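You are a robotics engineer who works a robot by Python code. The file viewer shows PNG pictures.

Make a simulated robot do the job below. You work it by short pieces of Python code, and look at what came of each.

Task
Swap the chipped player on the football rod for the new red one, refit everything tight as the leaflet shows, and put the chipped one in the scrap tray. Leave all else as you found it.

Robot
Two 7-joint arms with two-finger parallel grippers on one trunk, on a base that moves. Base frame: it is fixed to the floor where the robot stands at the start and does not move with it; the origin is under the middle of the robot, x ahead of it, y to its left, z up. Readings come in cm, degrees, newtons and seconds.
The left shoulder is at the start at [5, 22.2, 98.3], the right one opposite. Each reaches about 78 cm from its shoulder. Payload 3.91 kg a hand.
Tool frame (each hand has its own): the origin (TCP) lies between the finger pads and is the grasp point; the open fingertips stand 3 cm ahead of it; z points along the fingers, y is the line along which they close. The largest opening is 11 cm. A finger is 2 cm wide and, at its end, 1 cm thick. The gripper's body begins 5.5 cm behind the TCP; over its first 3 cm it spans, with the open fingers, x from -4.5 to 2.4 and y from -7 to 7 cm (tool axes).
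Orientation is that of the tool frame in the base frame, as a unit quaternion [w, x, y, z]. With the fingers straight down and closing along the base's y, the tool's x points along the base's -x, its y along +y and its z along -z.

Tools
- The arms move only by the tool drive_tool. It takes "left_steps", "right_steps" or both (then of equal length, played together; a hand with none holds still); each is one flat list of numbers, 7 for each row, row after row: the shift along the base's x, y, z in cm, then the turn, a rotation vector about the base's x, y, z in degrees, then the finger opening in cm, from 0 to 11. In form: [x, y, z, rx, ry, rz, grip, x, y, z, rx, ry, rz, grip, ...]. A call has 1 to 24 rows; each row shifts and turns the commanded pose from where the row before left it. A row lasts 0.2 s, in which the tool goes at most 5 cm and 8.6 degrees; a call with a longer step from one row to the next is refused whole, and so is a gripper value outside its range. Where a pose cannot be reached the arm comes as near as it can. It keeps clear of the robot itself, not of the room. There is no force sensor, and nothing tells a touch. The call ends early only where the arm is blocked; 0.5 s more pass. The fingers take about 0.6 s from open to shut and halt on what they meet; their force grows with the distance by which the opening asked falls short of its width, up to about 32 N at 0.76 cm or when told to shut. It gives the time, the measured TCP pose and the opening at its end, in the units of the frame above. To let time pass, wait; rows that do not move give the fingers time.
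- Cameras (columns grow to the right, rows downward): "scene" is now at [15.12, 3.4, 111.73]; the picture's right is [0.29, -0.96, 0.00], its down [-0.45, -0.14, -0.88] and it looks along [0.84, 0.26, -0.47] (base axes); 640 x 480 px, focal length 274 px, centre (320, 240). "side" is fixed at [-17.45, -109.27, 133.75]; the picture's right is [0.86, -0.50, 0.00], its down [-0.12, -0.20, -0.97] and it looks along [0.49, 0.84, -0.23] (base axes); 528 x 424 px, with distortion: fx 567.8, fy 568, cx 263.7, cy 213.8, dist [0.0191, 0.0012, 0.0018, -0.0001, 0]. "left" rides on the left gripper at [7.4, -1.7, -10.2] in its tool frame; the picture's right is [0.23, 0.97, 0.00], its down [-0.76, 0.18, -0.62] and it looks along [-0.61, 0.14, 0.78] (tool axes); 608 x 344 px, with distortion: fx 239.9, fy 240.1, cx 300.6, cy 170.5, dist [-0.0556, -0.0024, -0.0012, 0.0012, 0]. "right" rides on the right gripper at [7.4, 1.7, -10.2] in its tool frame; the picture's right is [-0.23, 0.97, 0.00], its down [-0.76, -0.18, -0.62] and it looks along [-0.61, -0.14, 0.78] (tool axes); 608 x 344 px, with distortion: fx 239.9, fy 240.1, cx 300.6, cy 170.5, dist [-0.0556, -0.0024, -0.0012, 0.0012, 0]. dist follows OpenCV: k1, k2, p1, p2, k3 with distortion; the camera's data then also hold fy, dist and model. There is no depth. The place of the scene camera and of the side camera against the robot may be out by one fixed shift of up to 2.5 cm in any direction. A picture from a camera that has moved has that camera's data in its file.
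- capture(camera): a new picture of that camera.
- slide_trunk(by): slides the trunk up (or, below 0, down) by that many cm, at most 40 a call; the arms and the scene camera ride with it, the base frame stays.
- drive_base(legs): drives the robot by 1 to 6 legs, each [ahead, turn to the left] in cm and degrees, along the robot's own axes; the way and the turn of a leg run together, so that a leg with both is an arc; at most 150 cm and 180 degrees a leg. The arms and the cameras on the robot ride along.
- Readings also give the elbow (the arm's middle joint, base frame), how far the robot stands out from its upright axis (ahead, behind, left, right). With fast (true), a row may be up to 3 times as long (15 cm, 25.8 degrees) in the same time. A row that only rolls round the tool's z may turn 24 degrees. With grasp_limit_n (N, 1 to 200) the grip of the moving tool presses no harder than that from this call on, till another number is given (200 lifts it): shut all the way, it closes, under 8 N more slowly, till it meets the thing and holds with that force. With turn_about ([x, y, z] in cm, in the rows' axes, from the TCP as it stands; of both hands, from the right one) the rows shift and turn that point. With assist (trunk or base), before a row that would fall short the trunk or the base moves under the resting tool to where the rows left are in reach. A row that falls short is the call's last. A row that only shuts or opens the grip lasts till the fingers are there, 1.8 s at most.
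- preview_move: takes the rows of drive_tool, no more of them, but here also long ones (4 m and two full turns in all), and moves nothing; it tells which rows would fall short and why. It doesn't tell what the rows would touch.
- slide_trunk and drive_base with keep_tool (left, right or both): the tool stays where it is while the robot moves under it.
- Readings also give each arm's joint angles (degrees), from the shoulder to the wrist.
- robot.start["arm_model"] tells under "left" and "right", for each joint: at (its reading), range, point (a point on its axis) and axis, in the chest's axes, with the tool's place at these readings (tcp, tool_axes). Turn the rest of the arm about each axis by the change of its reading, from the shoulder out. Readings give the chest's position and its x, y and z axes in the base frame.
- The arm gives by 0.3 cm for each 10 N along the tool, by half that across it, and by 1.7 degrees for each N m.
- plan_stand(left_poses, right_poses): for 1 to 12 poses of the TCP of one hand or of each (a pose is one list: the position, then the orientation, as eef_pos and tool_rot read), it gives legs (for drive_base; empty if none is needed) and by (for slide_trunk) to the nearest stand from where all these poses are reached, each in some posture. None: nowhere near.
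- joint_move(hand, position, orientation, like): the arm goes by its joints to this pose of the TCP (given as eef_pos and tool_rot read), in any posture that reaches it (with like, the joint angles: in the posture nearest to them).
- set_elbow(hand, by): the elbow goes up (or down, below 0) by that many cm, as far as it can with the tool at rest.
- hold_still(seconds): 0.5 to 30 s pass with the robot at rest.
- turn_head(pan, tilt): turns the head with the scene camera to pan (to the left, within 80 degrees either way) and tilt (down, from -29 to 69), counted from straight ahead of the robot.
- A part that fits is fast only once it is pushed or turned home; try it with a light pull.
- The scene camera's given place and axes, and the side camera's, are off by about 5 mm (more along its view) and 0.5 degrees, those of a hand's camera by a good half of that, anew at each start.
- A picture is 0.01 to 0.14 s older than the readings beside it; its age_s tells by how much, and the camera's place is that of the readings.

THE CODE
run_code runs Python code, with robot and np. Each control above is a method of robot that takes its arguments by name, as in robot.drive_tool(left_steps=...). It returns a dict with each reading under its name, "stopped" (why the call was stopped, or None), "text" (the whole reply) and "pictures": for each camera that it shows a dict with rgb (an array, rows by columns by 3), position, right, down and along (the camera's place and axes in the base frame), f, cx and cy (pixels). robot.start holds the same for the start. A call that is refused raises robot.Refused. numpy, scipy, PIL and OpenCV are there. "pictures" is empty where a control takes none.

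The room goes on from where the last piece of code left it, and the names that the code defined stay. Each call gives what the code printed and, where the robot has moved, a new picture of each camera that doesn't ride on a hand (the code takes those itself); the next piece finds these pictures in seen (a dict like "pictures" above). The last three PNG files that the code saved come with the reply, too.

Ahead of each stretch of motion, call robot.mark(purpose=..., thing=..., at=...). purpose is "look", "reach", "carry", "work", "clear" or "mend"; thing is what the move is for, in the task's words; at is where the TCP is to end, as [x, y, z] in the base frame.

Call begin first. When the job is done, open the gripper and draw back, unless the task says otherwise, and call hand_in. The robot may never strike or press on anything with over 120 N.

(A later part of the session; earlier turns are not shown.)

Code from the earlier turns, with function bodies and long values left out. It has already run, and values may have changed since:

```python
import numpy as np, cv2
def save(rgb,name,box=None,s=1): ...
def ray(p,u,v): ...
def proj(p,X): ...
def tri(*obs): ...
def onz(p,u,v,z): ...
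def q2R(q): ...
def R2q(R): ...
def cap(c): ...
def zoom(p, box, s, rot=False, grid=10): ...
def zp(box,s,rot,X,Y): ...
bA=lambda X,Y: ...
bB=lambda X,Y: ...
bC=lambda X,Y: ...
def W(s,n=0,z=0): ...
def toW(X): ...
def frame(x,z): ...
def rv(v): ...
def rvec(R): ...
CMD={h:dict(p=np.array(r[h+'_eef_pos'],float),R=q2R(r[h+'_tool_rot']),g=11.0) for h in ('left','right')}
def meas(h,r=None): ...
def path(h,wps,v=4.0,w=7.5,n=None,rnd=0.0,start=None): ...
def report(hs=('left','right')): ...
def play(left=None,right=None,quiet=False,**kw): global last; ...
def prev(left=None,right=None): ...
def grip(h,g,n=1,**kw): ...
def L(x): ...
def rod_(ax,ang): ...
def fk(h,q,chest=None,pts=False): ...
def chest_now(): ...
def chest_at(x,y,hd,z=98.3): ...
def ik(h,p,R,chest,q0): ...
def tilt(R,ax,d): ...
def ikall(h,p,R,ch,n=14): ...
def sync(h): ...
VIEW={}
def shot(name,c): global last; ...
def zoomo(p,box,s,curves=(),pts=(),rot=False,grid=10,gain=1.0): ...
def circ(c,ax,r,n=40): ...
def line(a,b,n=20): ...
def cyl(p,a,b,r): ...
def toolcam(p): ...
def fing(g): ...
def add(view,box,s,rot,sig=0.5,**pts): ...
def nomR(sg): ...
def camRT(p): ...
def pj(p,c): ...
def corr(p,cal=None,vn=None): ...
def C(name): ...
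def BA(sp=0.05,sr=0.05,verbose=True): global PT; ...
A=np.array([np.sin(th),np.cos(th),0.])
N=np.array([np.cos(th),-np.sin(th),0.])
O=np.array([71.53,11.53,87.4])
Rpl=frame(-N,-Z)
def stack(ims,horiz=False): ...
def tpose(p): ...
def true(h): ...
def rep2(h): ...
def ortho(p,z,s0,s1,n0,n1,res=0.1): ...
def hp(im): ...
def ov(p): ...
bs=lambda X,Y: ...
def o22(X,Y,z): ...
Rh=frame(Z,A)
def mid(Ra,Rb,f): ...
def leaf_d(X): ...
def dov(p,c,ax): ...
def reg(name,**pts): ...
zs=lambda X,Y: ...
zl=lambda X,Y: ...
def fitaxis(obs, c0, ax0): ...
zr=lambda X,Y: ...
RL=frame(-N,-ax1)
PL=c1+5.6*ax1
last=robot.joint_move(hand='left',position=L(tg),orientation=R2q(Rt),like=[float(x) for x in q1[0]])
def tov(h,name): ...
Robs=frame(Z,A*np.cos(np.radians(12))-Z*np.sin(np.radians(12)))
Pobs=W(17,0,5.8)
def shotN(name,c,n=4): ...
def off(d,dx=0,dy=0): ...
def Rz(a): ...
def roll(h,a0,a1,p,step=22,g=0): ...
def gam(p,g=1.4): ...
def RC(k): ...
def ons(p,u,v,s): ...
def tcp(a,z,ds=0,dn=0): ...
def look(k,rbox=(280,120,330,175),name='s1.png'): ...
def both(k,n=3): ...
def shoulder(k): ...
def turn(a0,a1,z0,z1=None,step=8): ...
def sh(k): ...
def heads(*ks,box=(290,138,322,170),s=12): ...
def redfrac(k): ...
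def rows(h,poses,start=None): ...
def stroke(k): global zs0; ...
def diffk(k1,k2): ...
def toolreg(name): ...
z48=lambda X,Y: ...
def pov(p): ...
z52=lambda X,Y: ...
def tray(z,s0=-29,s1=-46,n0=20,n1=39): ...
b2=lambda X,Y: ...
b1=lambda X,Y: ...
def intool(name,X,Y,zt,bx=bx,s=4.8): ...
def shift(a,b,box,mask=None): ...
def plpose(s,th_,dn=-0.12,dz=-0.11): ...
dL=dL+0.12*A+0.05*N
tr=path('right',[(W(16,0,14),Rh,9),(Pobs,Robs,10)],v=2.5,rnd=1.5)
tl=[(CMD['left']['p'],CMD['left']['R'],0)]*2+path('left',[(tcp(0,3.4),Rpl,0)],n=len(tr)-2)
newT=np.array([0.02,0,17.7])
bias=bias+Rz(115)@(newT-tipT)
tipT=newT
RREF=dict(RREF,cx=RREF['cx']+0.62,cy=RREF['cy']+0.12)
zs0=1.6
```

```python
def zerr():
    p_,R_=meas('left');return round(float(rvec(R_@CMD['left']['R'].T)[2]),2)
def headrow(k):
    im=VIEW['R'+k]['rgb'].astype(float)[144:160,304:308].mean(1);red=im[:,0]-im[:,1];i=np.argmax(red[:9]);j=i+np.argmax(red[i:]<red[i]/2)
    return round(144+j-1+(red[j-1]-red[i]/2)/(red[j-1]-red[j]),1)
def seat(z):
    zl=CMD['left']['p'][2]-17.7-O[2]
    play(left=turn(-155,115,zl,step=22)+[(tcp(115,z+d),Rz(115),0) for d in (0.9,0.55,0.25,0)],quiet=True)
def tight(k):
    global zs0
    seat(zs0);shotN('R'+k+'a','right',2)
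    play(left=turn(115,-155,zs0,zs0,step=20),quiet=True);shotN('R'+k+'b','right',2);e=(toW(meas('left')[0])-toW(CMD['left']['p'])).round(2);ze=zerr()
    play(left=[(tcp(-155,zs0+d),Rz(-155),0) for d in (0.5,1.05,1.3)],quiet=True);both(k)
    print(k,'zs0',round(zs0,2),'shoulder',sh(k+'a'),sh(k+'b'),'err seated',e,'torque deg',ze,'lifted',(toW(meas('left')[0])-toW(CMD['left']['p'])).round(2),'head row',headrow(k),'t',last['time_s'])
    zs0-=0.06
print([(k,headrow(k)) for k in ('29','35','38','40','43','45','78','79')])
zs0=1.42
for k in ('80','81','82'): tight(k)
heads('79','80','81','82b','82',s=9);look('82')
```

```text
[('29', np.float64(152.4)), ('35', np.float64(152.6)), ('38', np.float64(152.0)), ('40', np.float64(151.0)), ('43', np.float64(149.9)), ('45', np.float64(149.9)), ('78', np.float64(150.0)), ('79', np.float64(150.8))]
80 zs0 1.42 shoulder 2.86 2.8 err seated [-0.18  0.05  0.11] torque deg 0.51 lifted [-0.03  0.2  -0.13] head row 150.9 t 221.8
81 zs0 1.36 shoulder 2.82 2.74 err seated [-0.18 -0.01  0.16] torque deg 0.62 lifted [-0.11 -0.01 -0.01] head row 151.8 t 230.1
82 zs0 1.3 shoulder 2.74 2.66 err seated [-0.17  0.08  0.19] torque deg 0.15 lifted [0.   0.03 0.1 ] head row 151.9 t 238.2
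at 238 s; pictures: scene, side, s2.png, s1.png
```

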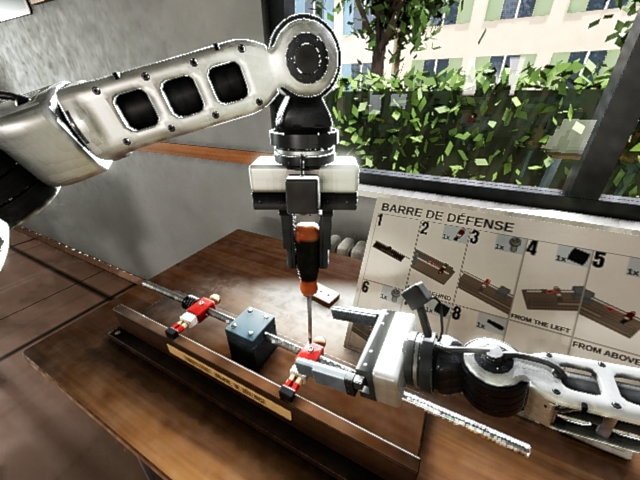

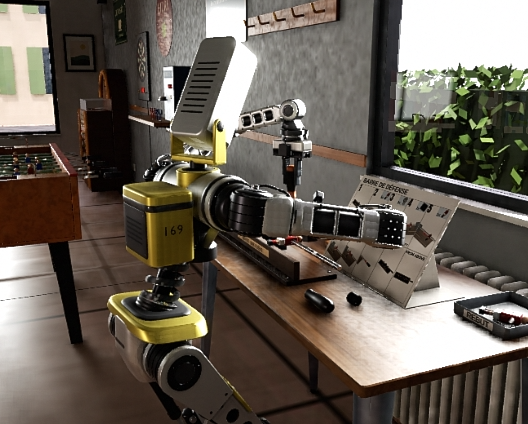

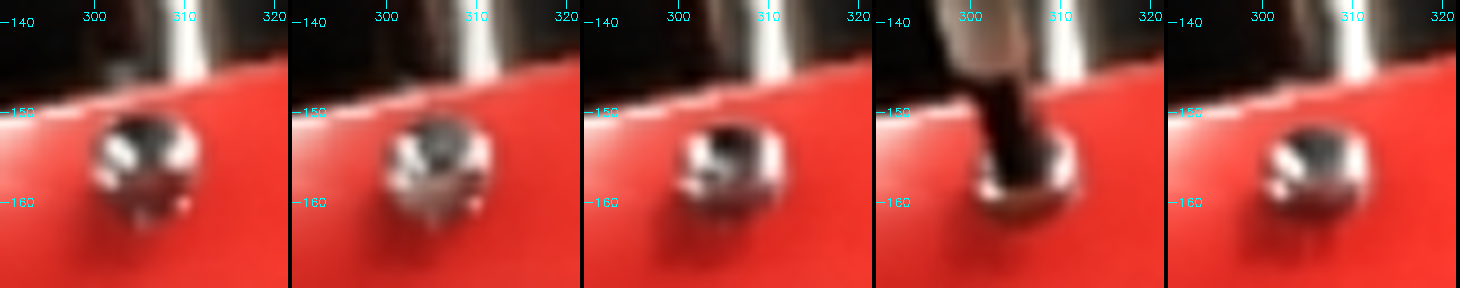

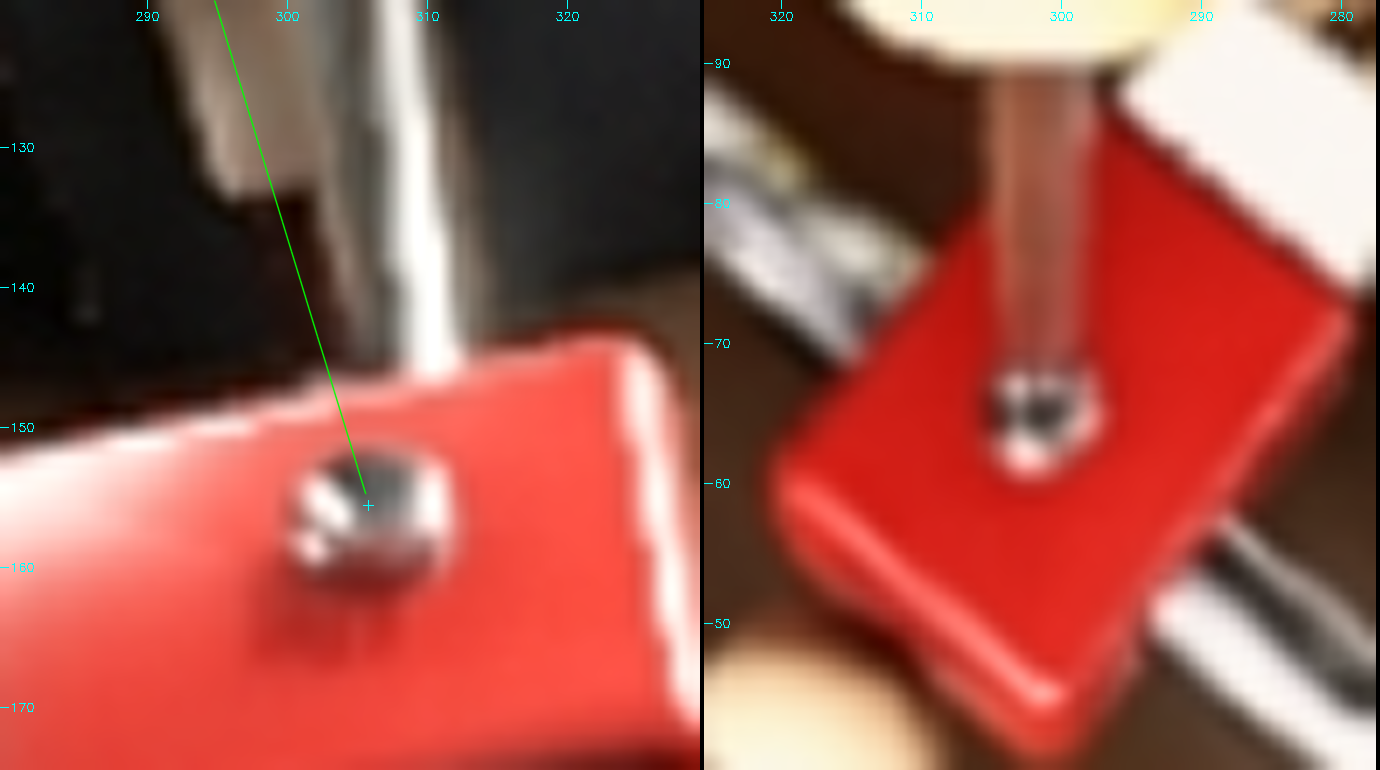

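```python
def creep(a,aend,z,seg=45,lim=1.0,step=15):
    while a>aend+1e-6:
        a2=max(aend,a-seg);play(left=turn(a,a2,z,z,step=step),quiet=True);a=a2
        p_,R_=true('left');ze2=round(float(rvec(R_@CMD['left']['R'].T)[2]),2);ze=zerr()
        print('a',a,'twist',ze,ze2,'dz',round(float(meas('left')[0][2]-CMD['left']['p'][2]),2),'grip',last['left_grip_width'])
        if (ze+ze2)/2>lim: break
    return a
zs0=1.1
seat(zs0);both('83a',2);print(sh('83a'))
ang=creep(115,-155,zs0)
both('83b');print(sh('83b'));heads('82b','83a','83b','32');look('83b')
```

```text
2.68
a 70 twist 0.38 0.42 dz 0.37 grip 2.89
a 25 twist 0.51 0.4 dz 0.45 grip 2.89
a -20 twist 0.49 0.47 dz 0.42 grip 2.89
a -65 twist 0.58 0.42 dz 0.31 grip 2.89
a -110 twist 0.53 0.44 dz 0.3 grip 2.89
a -155 twist 0.51 0.53 dz 0.29 grip 2.89
2.62
at 248 s; pictures: scene, side, s2.png, s1.png
```

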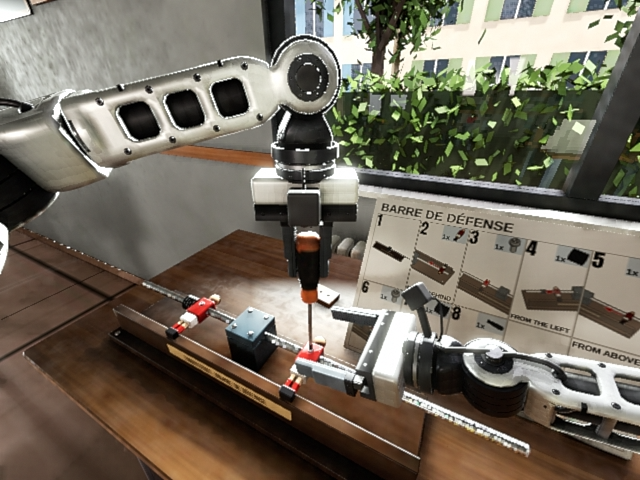

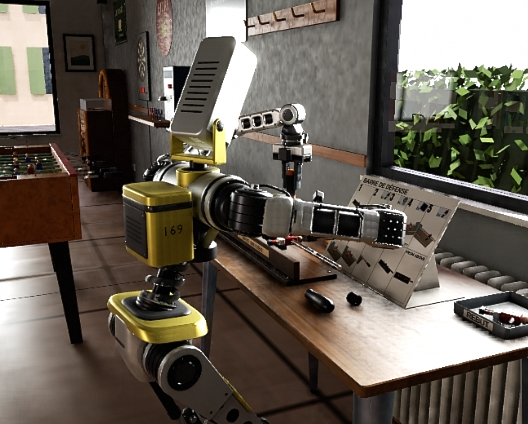

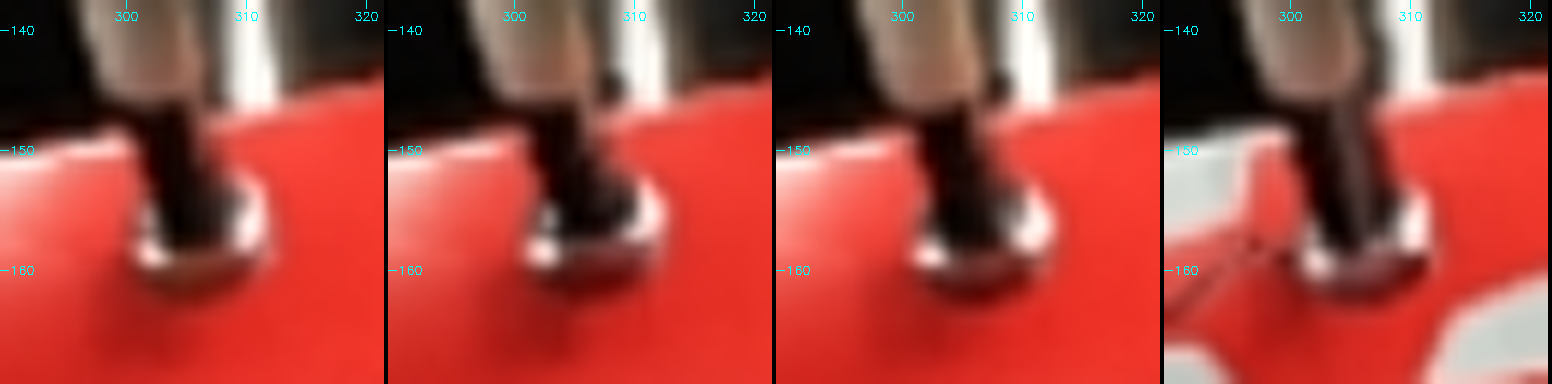

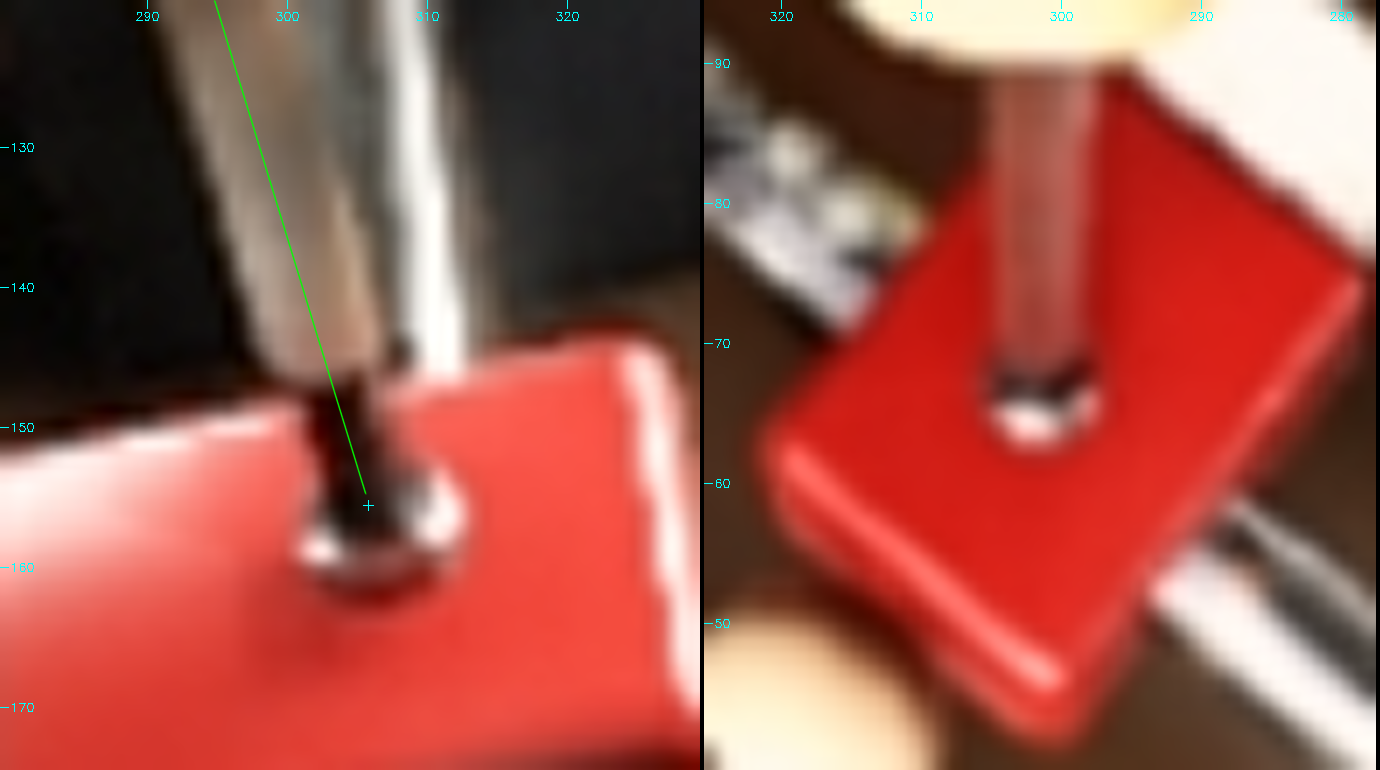

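```python
robot.mark(purpose='work',thing='screw of the new player',at=L(tcp(-155,1.0)))
play(left=[(tcp(-155,zs0+d),Rz(-155),0) for d in (0.5,1.05,1.3)],quiet=True)
zs0=1.0
seat(zs0)
both('84a');look('84a');print(sh('84a'),headrow('84a'),'dz',round(float(meas('left')[0][2]-CMD['left']['p'][2]),2),zerr())
print([ (k,sh(k)) for k in ('83a','83b','82a','82b')])
heads('83a','83b','84a')
```

```text
2.6 153.0 dz 0.47 0.26
[('83a', np.float64(2.68)), ('83b', np.float64(2.62)), ('82a', np.float64(2.74)), ('82b', np.float64(2.66))]
at 253 s; pictures: scene, side, s1.png, s2.png
```

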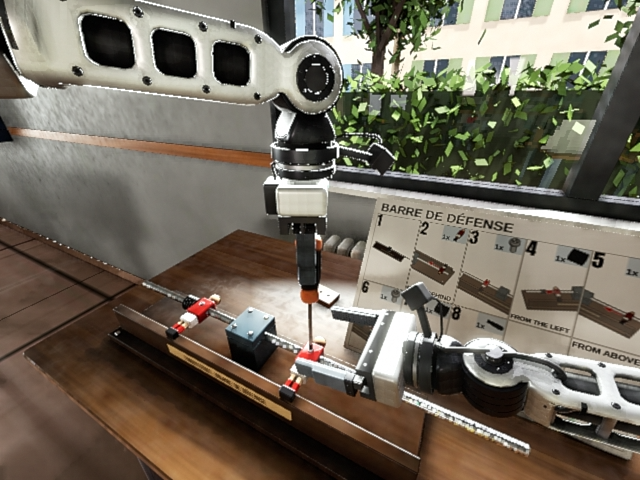

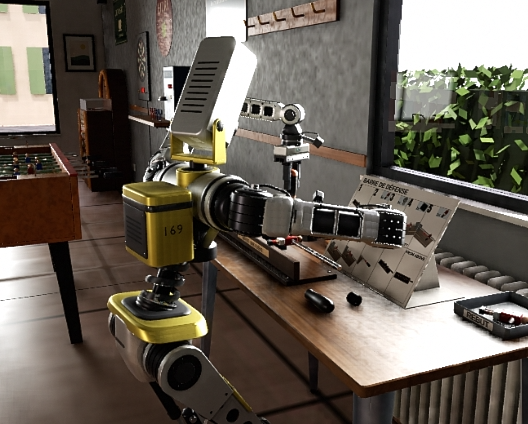

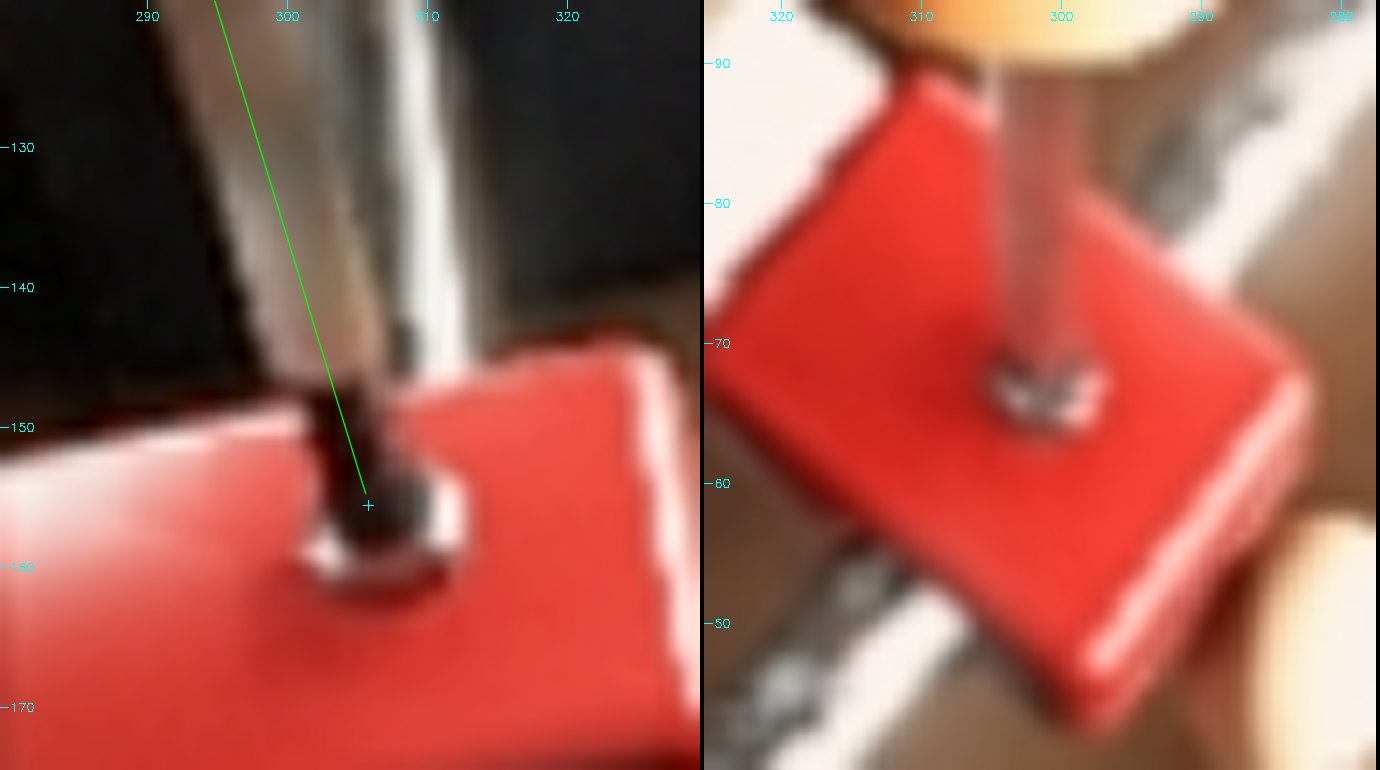

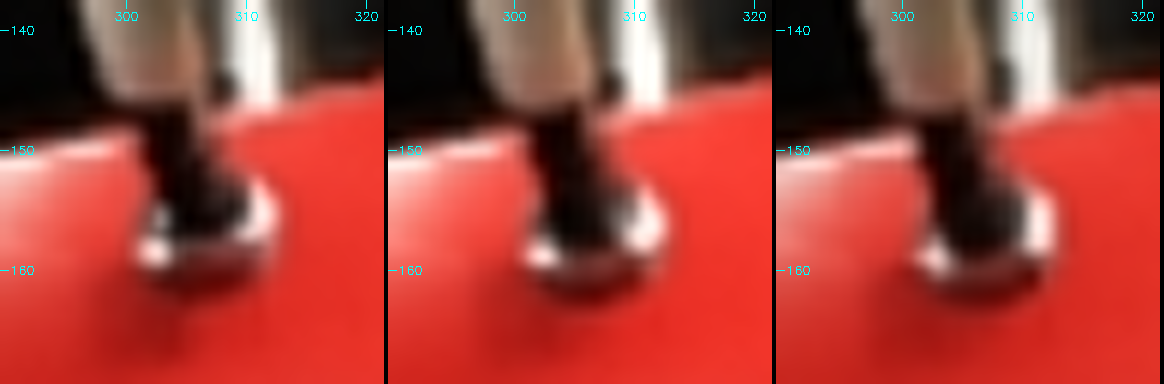

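```python
ang=creep(115,-155,zs0,seg=45,lim=0.9)
both('84b');look('84b');print(ang,sh('84b'),headrow('84b'))
heads('83b','84a','84b')
```

```text
a 70 twist 0.63 0.57 dz 0.46 grip 2.89
a 25 twist 0.26 0.35 dz 0.41 grip 2.89
a -20 twist 0.38 0.37 dz 0.4 grip 2.89
a -65 twist 0.58 0.55 dz 0.41 grip 2.89
a -110 twist 0.63 0.67 dz 0.4 grip 2.89
a -155 twist 0.38 0.48 dz 0.39 grip 2.89
-155 2.48 153.0
at 259 s; pictures: scene, side, s1.png, s2.png
```

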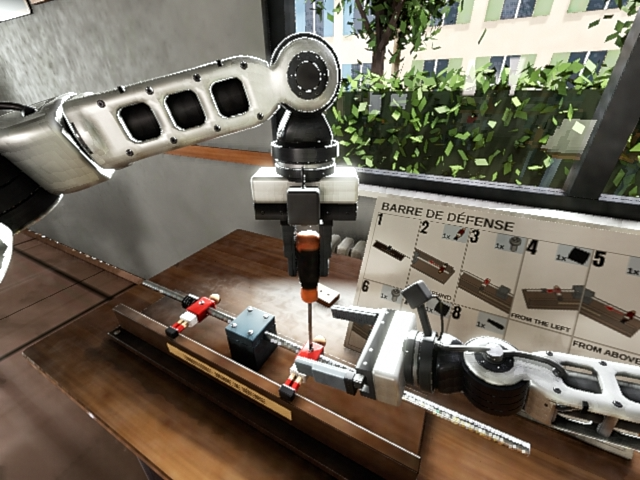

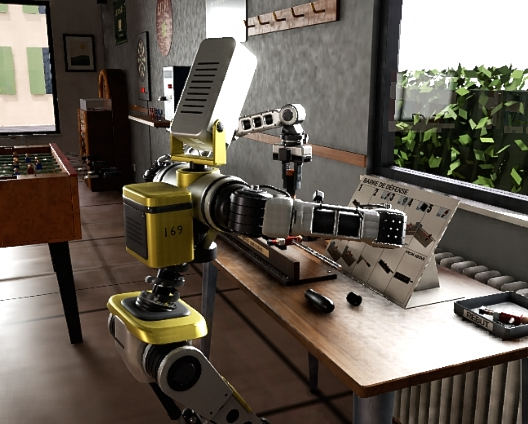

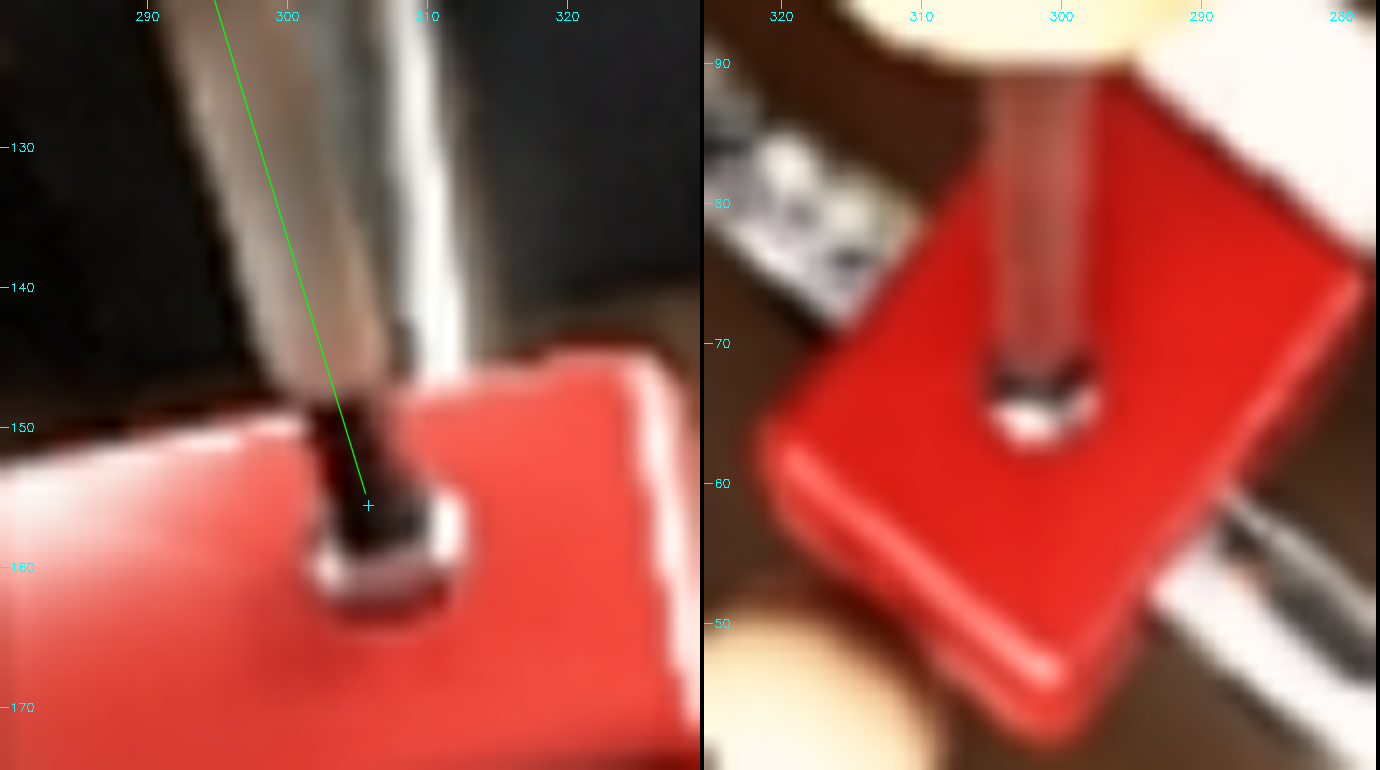

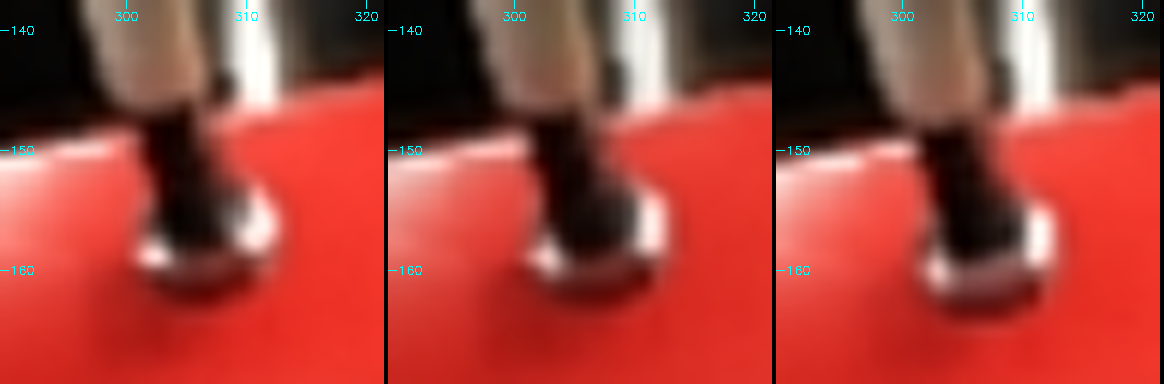

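```python
play(left=[(tcp(-155,zs0+d),Rz(-155),0) for d in (0.5,1.05,1.3)],quiet=True)
zs0=0.85
seat(zs0)
both('85a');print(sh('85a'),headrow('85a'),'dz',round(float(meas('left')[0][2]-CMD['left']['p'][2]),2),zerr())
ang=creep(115,-155,zs0,seg=30,lim=0.85)
both('85b');look('85b');print(ang,sh('85b'),headrow('85b'))
heads('84b','85a','85b')
```

```text
2.52 153.6 dz 0.48 0.17
a 85 twist 0.5 0.57 dz 0.47 grip 2.89
a 55 twist 0.5 0.51 dz 0.47 grip 2.89
a 25 twist 0.62 0.53 dz 0.46 grip 2.89
a -5 twist 0.84 0.9 dz 0.55 grip 2.89
-5 2.48 154.6
at 267 s; pictures: scene, side, s1.png, s2.png
```

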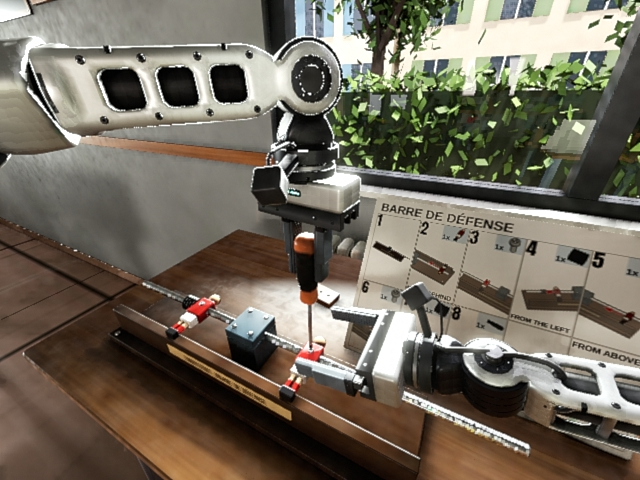

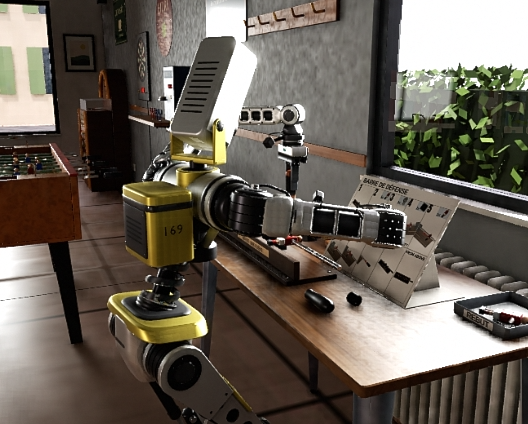

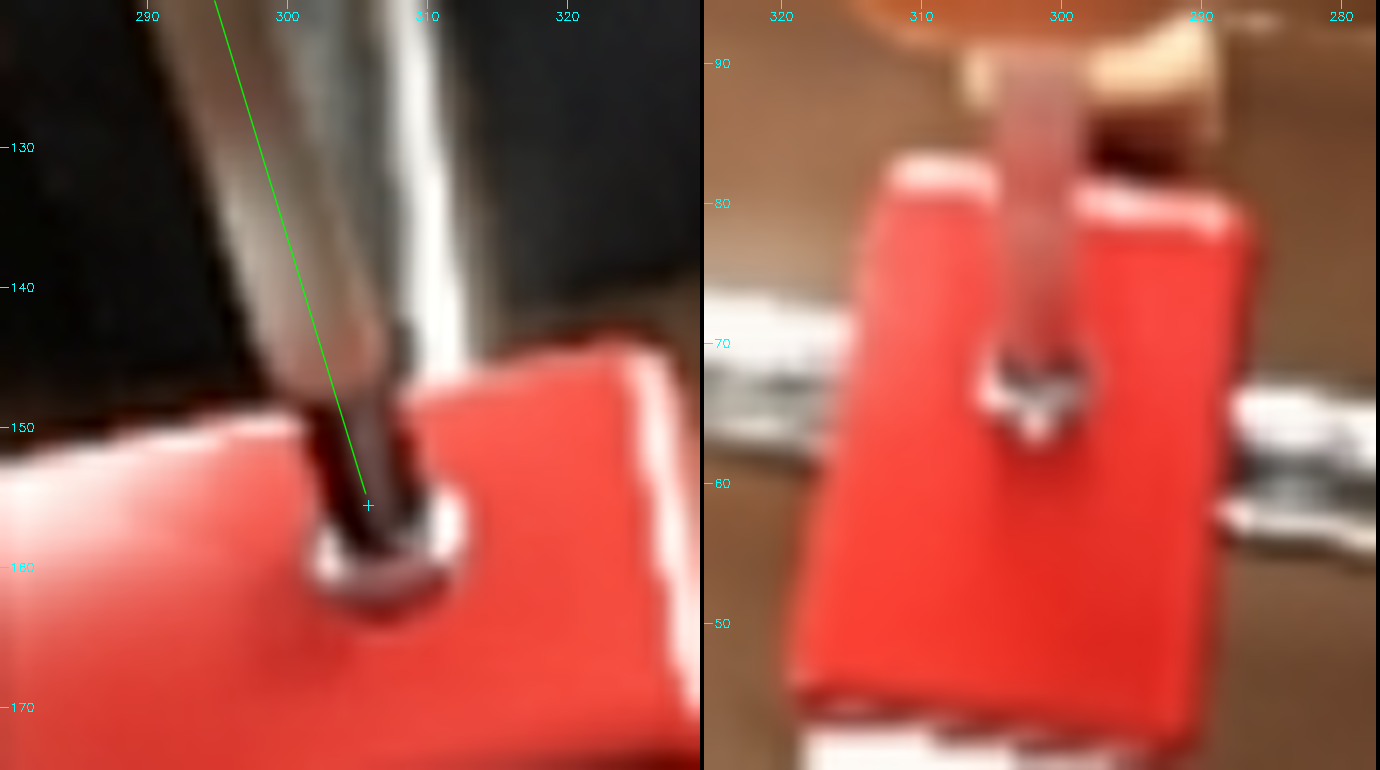

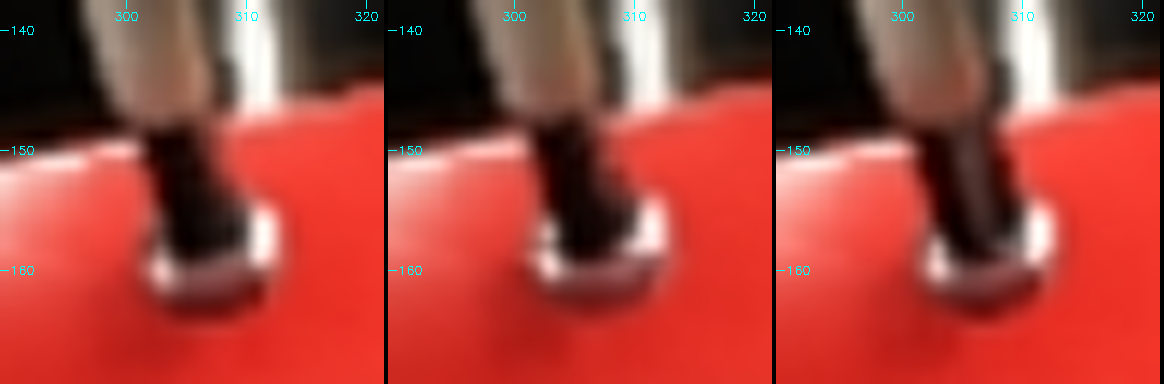

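```python
ang=creep(ang,ang-24,zs0,seg=12,lim=1.6)
both('85c');look('85c');print(ang,sh('85c'),headrow('85c'))
heads('85a','85b','85c')
```

```text
a -17 twist 0.55 0.54 dz 0.55 grip 2.89
a -29 twist 0.6 0.56 dz 0.55 grip 2.89
-29 2.46 155.1
at 268 s; pictures: scene, side, s1.png, s2.png
```

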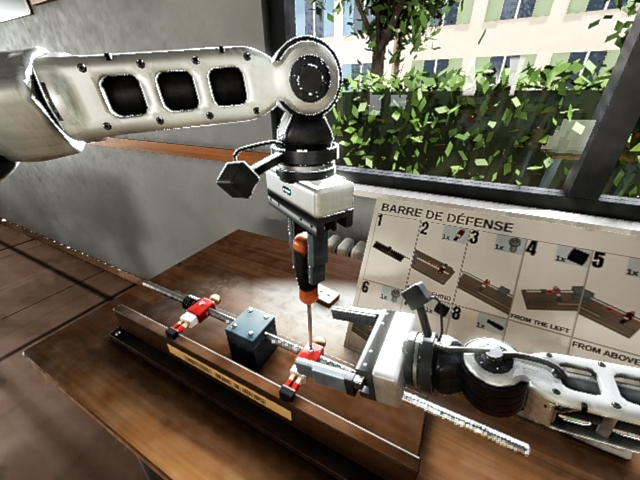

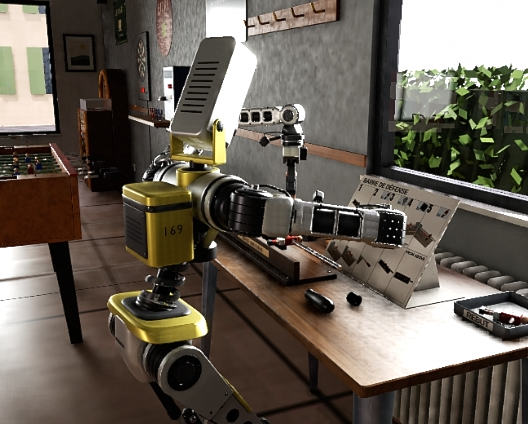

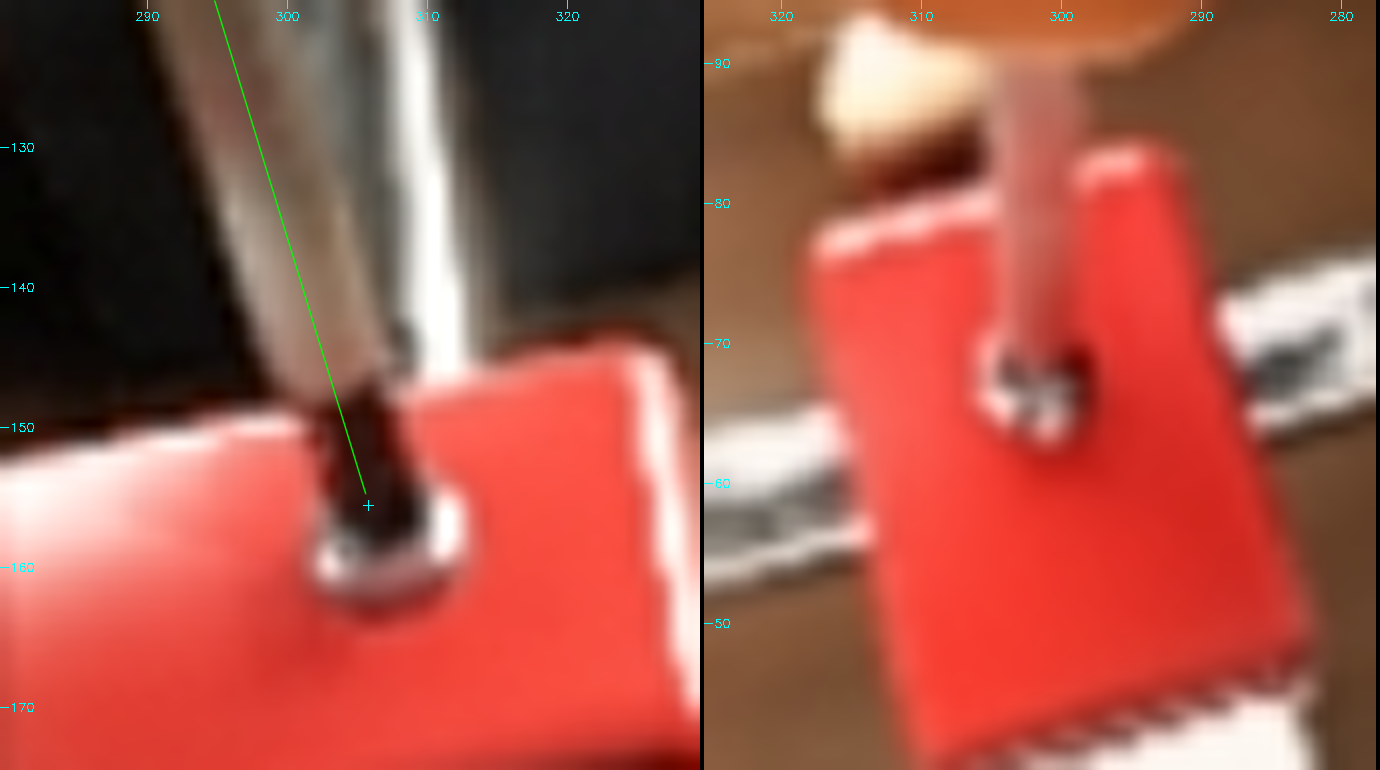

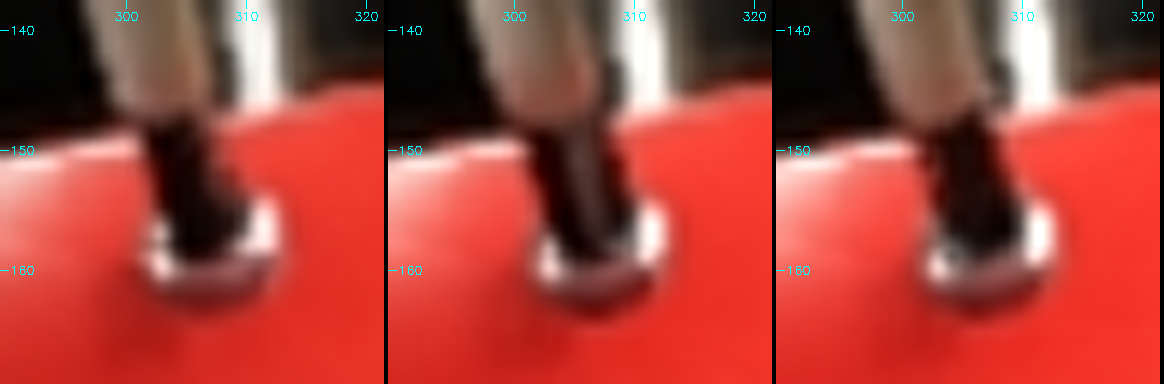

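```python
ang=creep(ang,-155,zs0,seg=21,lim=0.95)
both('85d');look('85d');print(ang,sh('85d'),headrow('85d'))
heads('85a','85b','85c','85d',s=10)
```

```text
a -50 twist 0.41 0.42 dz 0.43 grip 2.89
a -71 twist 0.53 0.43 dz 0.43 grip 2.89
a -92 twist 0.43 0.44 dz 0.43 grip 2.89
a -113 twist 0.39 0.3 dz 0.43 grip 2.89
a -134 twist 0.61 0.43 dz 0.42 grip 2.89
a -155 twist 0.62 0.62 dz 0.45 grip 2.89
-155 2.52 153.2
at 274 s; pictures: scene, side, s1.png, s2.png
```

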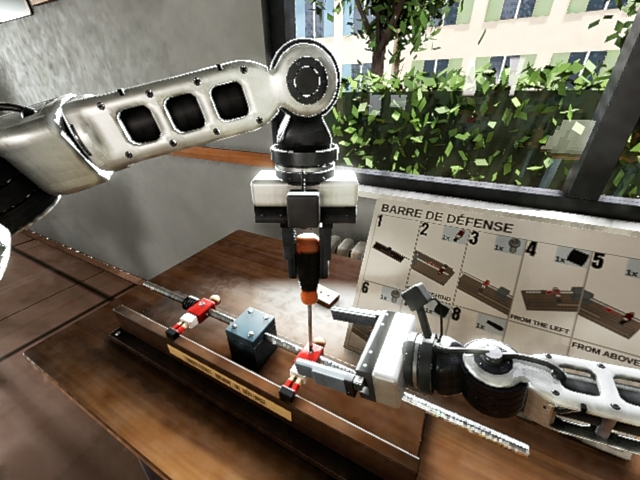

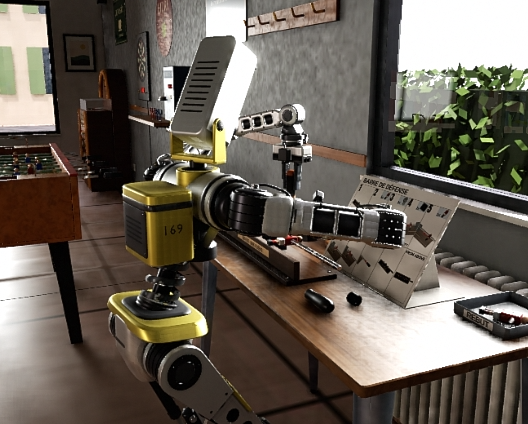

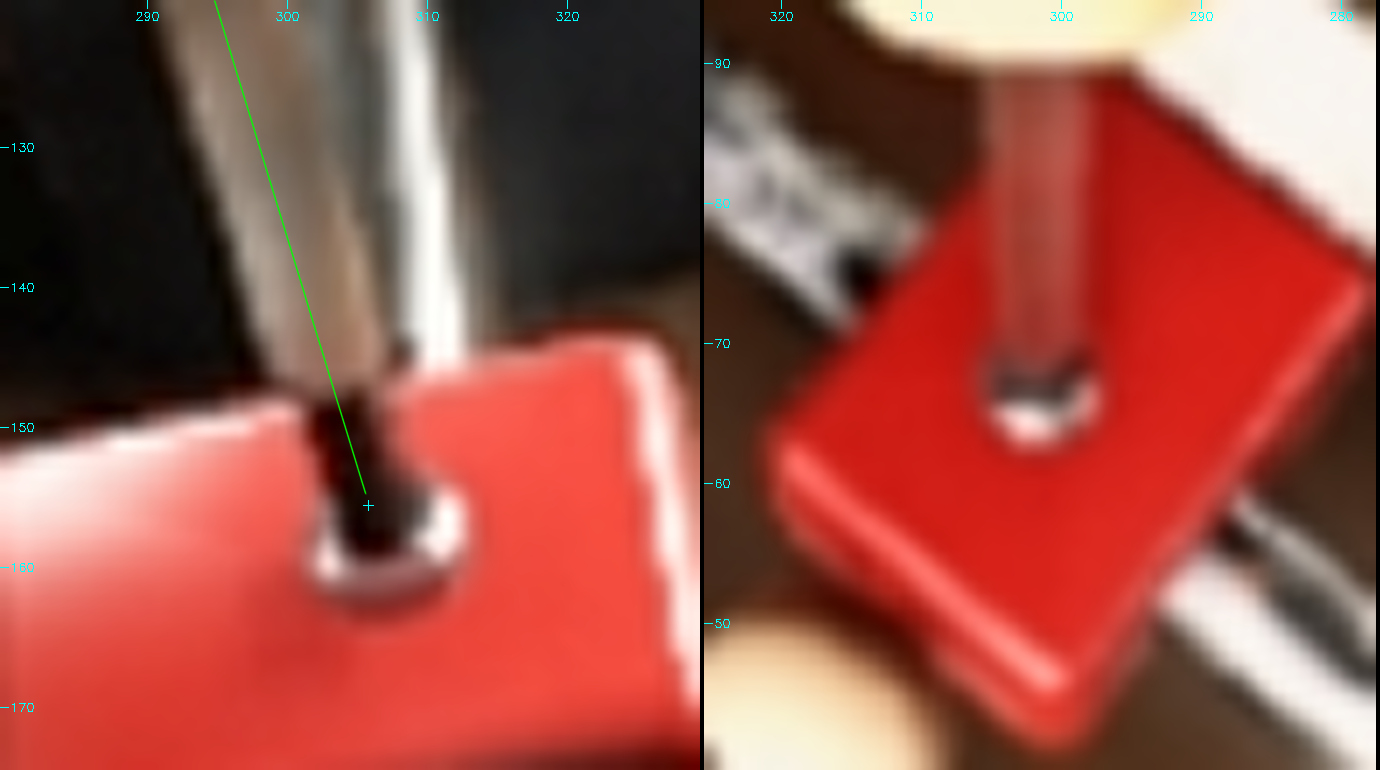

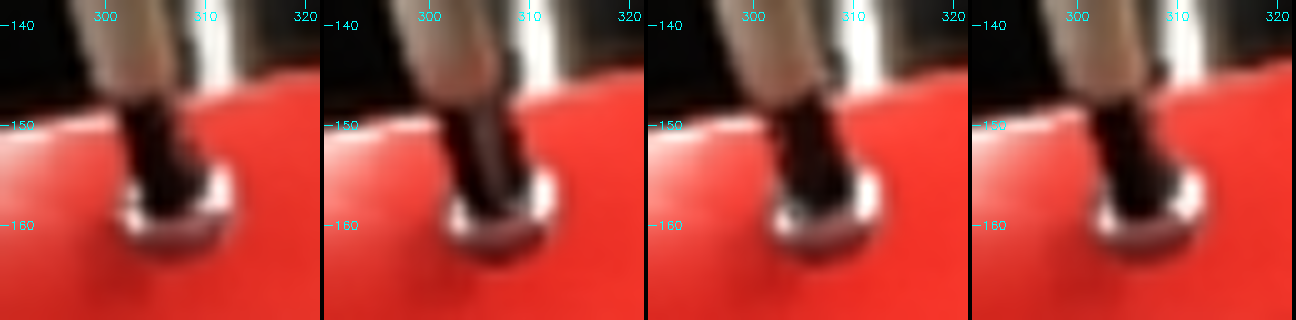

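```python
ks=['37','38','39a','39b','39','40a','80','81a','81b','81','82a','82b','82','83a','83b','84a','84b','85a','85b','85c','85d']
for k in ks:
    try:
        print(k,'ref',np.round(shift('R85d','R'+k,(315,135,345,185)),2),'bg',np.round(shift('R85d','R'+k,(330,60,420,130)),2),'head',np.round(shift('R85d','R'+k,(299,158,316,168)),2),sh(k),headrow(k))
    except Exception as e: print(k,e)
save(stack([stack([zoom(VIEW['R'+k],(290,138,330,172),9) for k in kk],True) for kk in (['37','38','39a','39b'],['82a','82b','83a','83b'],['84a','84b','85a','85d'])],False),'s1.png')
```

```text
37 ref [-0.06 -0.12] bg [-0.31  0.  ] head [-1.06 -1.81] 2.68 152.0
38 ref [-0.81  0.  ] bg [-0.75 -0.19] head [-3.62  4.25] 3.66 152.0
39a ref [-0.25 -0.19] bg [-0.44 -0.12] head [-1.   -2.12] 2.74 151.6
39b ref [-0.12 -0.19] bg [-0.38 -0.06] head [-1.12 -2.44] 2.74 151.5
39 ref [-0.81  0.  ] bg [-0.75 -0.12] head [-0.81 -2.31] 3.6 152.1
40a ref [-0.25 -0.25] bg [-0.44 -0.12] head [-1.25 -2.81] 2.84 151.1
80 ref [-0.56  0.44] bg [-0.19 -0.06] head [-5.25  4.  ] 3.98 150.9
81a ref [-0.19  0.38] bg [-0.06  0.  ] head [-0.81 -2.5 ] 2.82 151.8
81b ref [-0.31  0.56] bg [-0.06  0.  ] head [-0.62 -2.  ] 2.74 151.9
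81 ref [-0.56  0.44] bg [-0.19 -0.06] head [-1.25  2.56] 3.92 151.8
82a ref [-0.31  0.38] bg [-0.12 -0.06] head [-1.   -2.12] 2.74 151.9
82b ref [-0.31  0.56] bg [-0.12 -0.06] head [-0.88 -1.19] 2.66 152.6
82 ref [-0.75  0.19] bg [-0.25 -0.12] head [-1.06  2.69] 4.02 151.9
83a ref [-0.06  0.5 ] bg [0. 0.] head [-0.19 -1.69] 2.68 152.5
83b ref [-0.12  0.31] bg [0. 0.] head [-0.44 -0.94] 2.62 153.4
84a ref [0.12 0.75] bg [0.06 0.06] head [ 0.12 -0.62] 2.6 153.0
84b ref [0.06 1.12] bg [0. 0.] head [0.   0.06] 2.48 153.0
85a ref [0.12 0.69] bg [0.06 0.  ] head [ 0.   -0.25] 2.52 153.6
85b ref [0.   0.75] bg [0. 0.] head [-0.06 -0.12] 2.48 154.6
85c ref [0.06 0.69] bg [0. 0.] head [ 0.5  -0.38] 2.46 155.1
85d ref [0. 0.] bg [0. 0.] head [0. 0.] 2.52 153.2
at 274 s; pictures: s1.png
```

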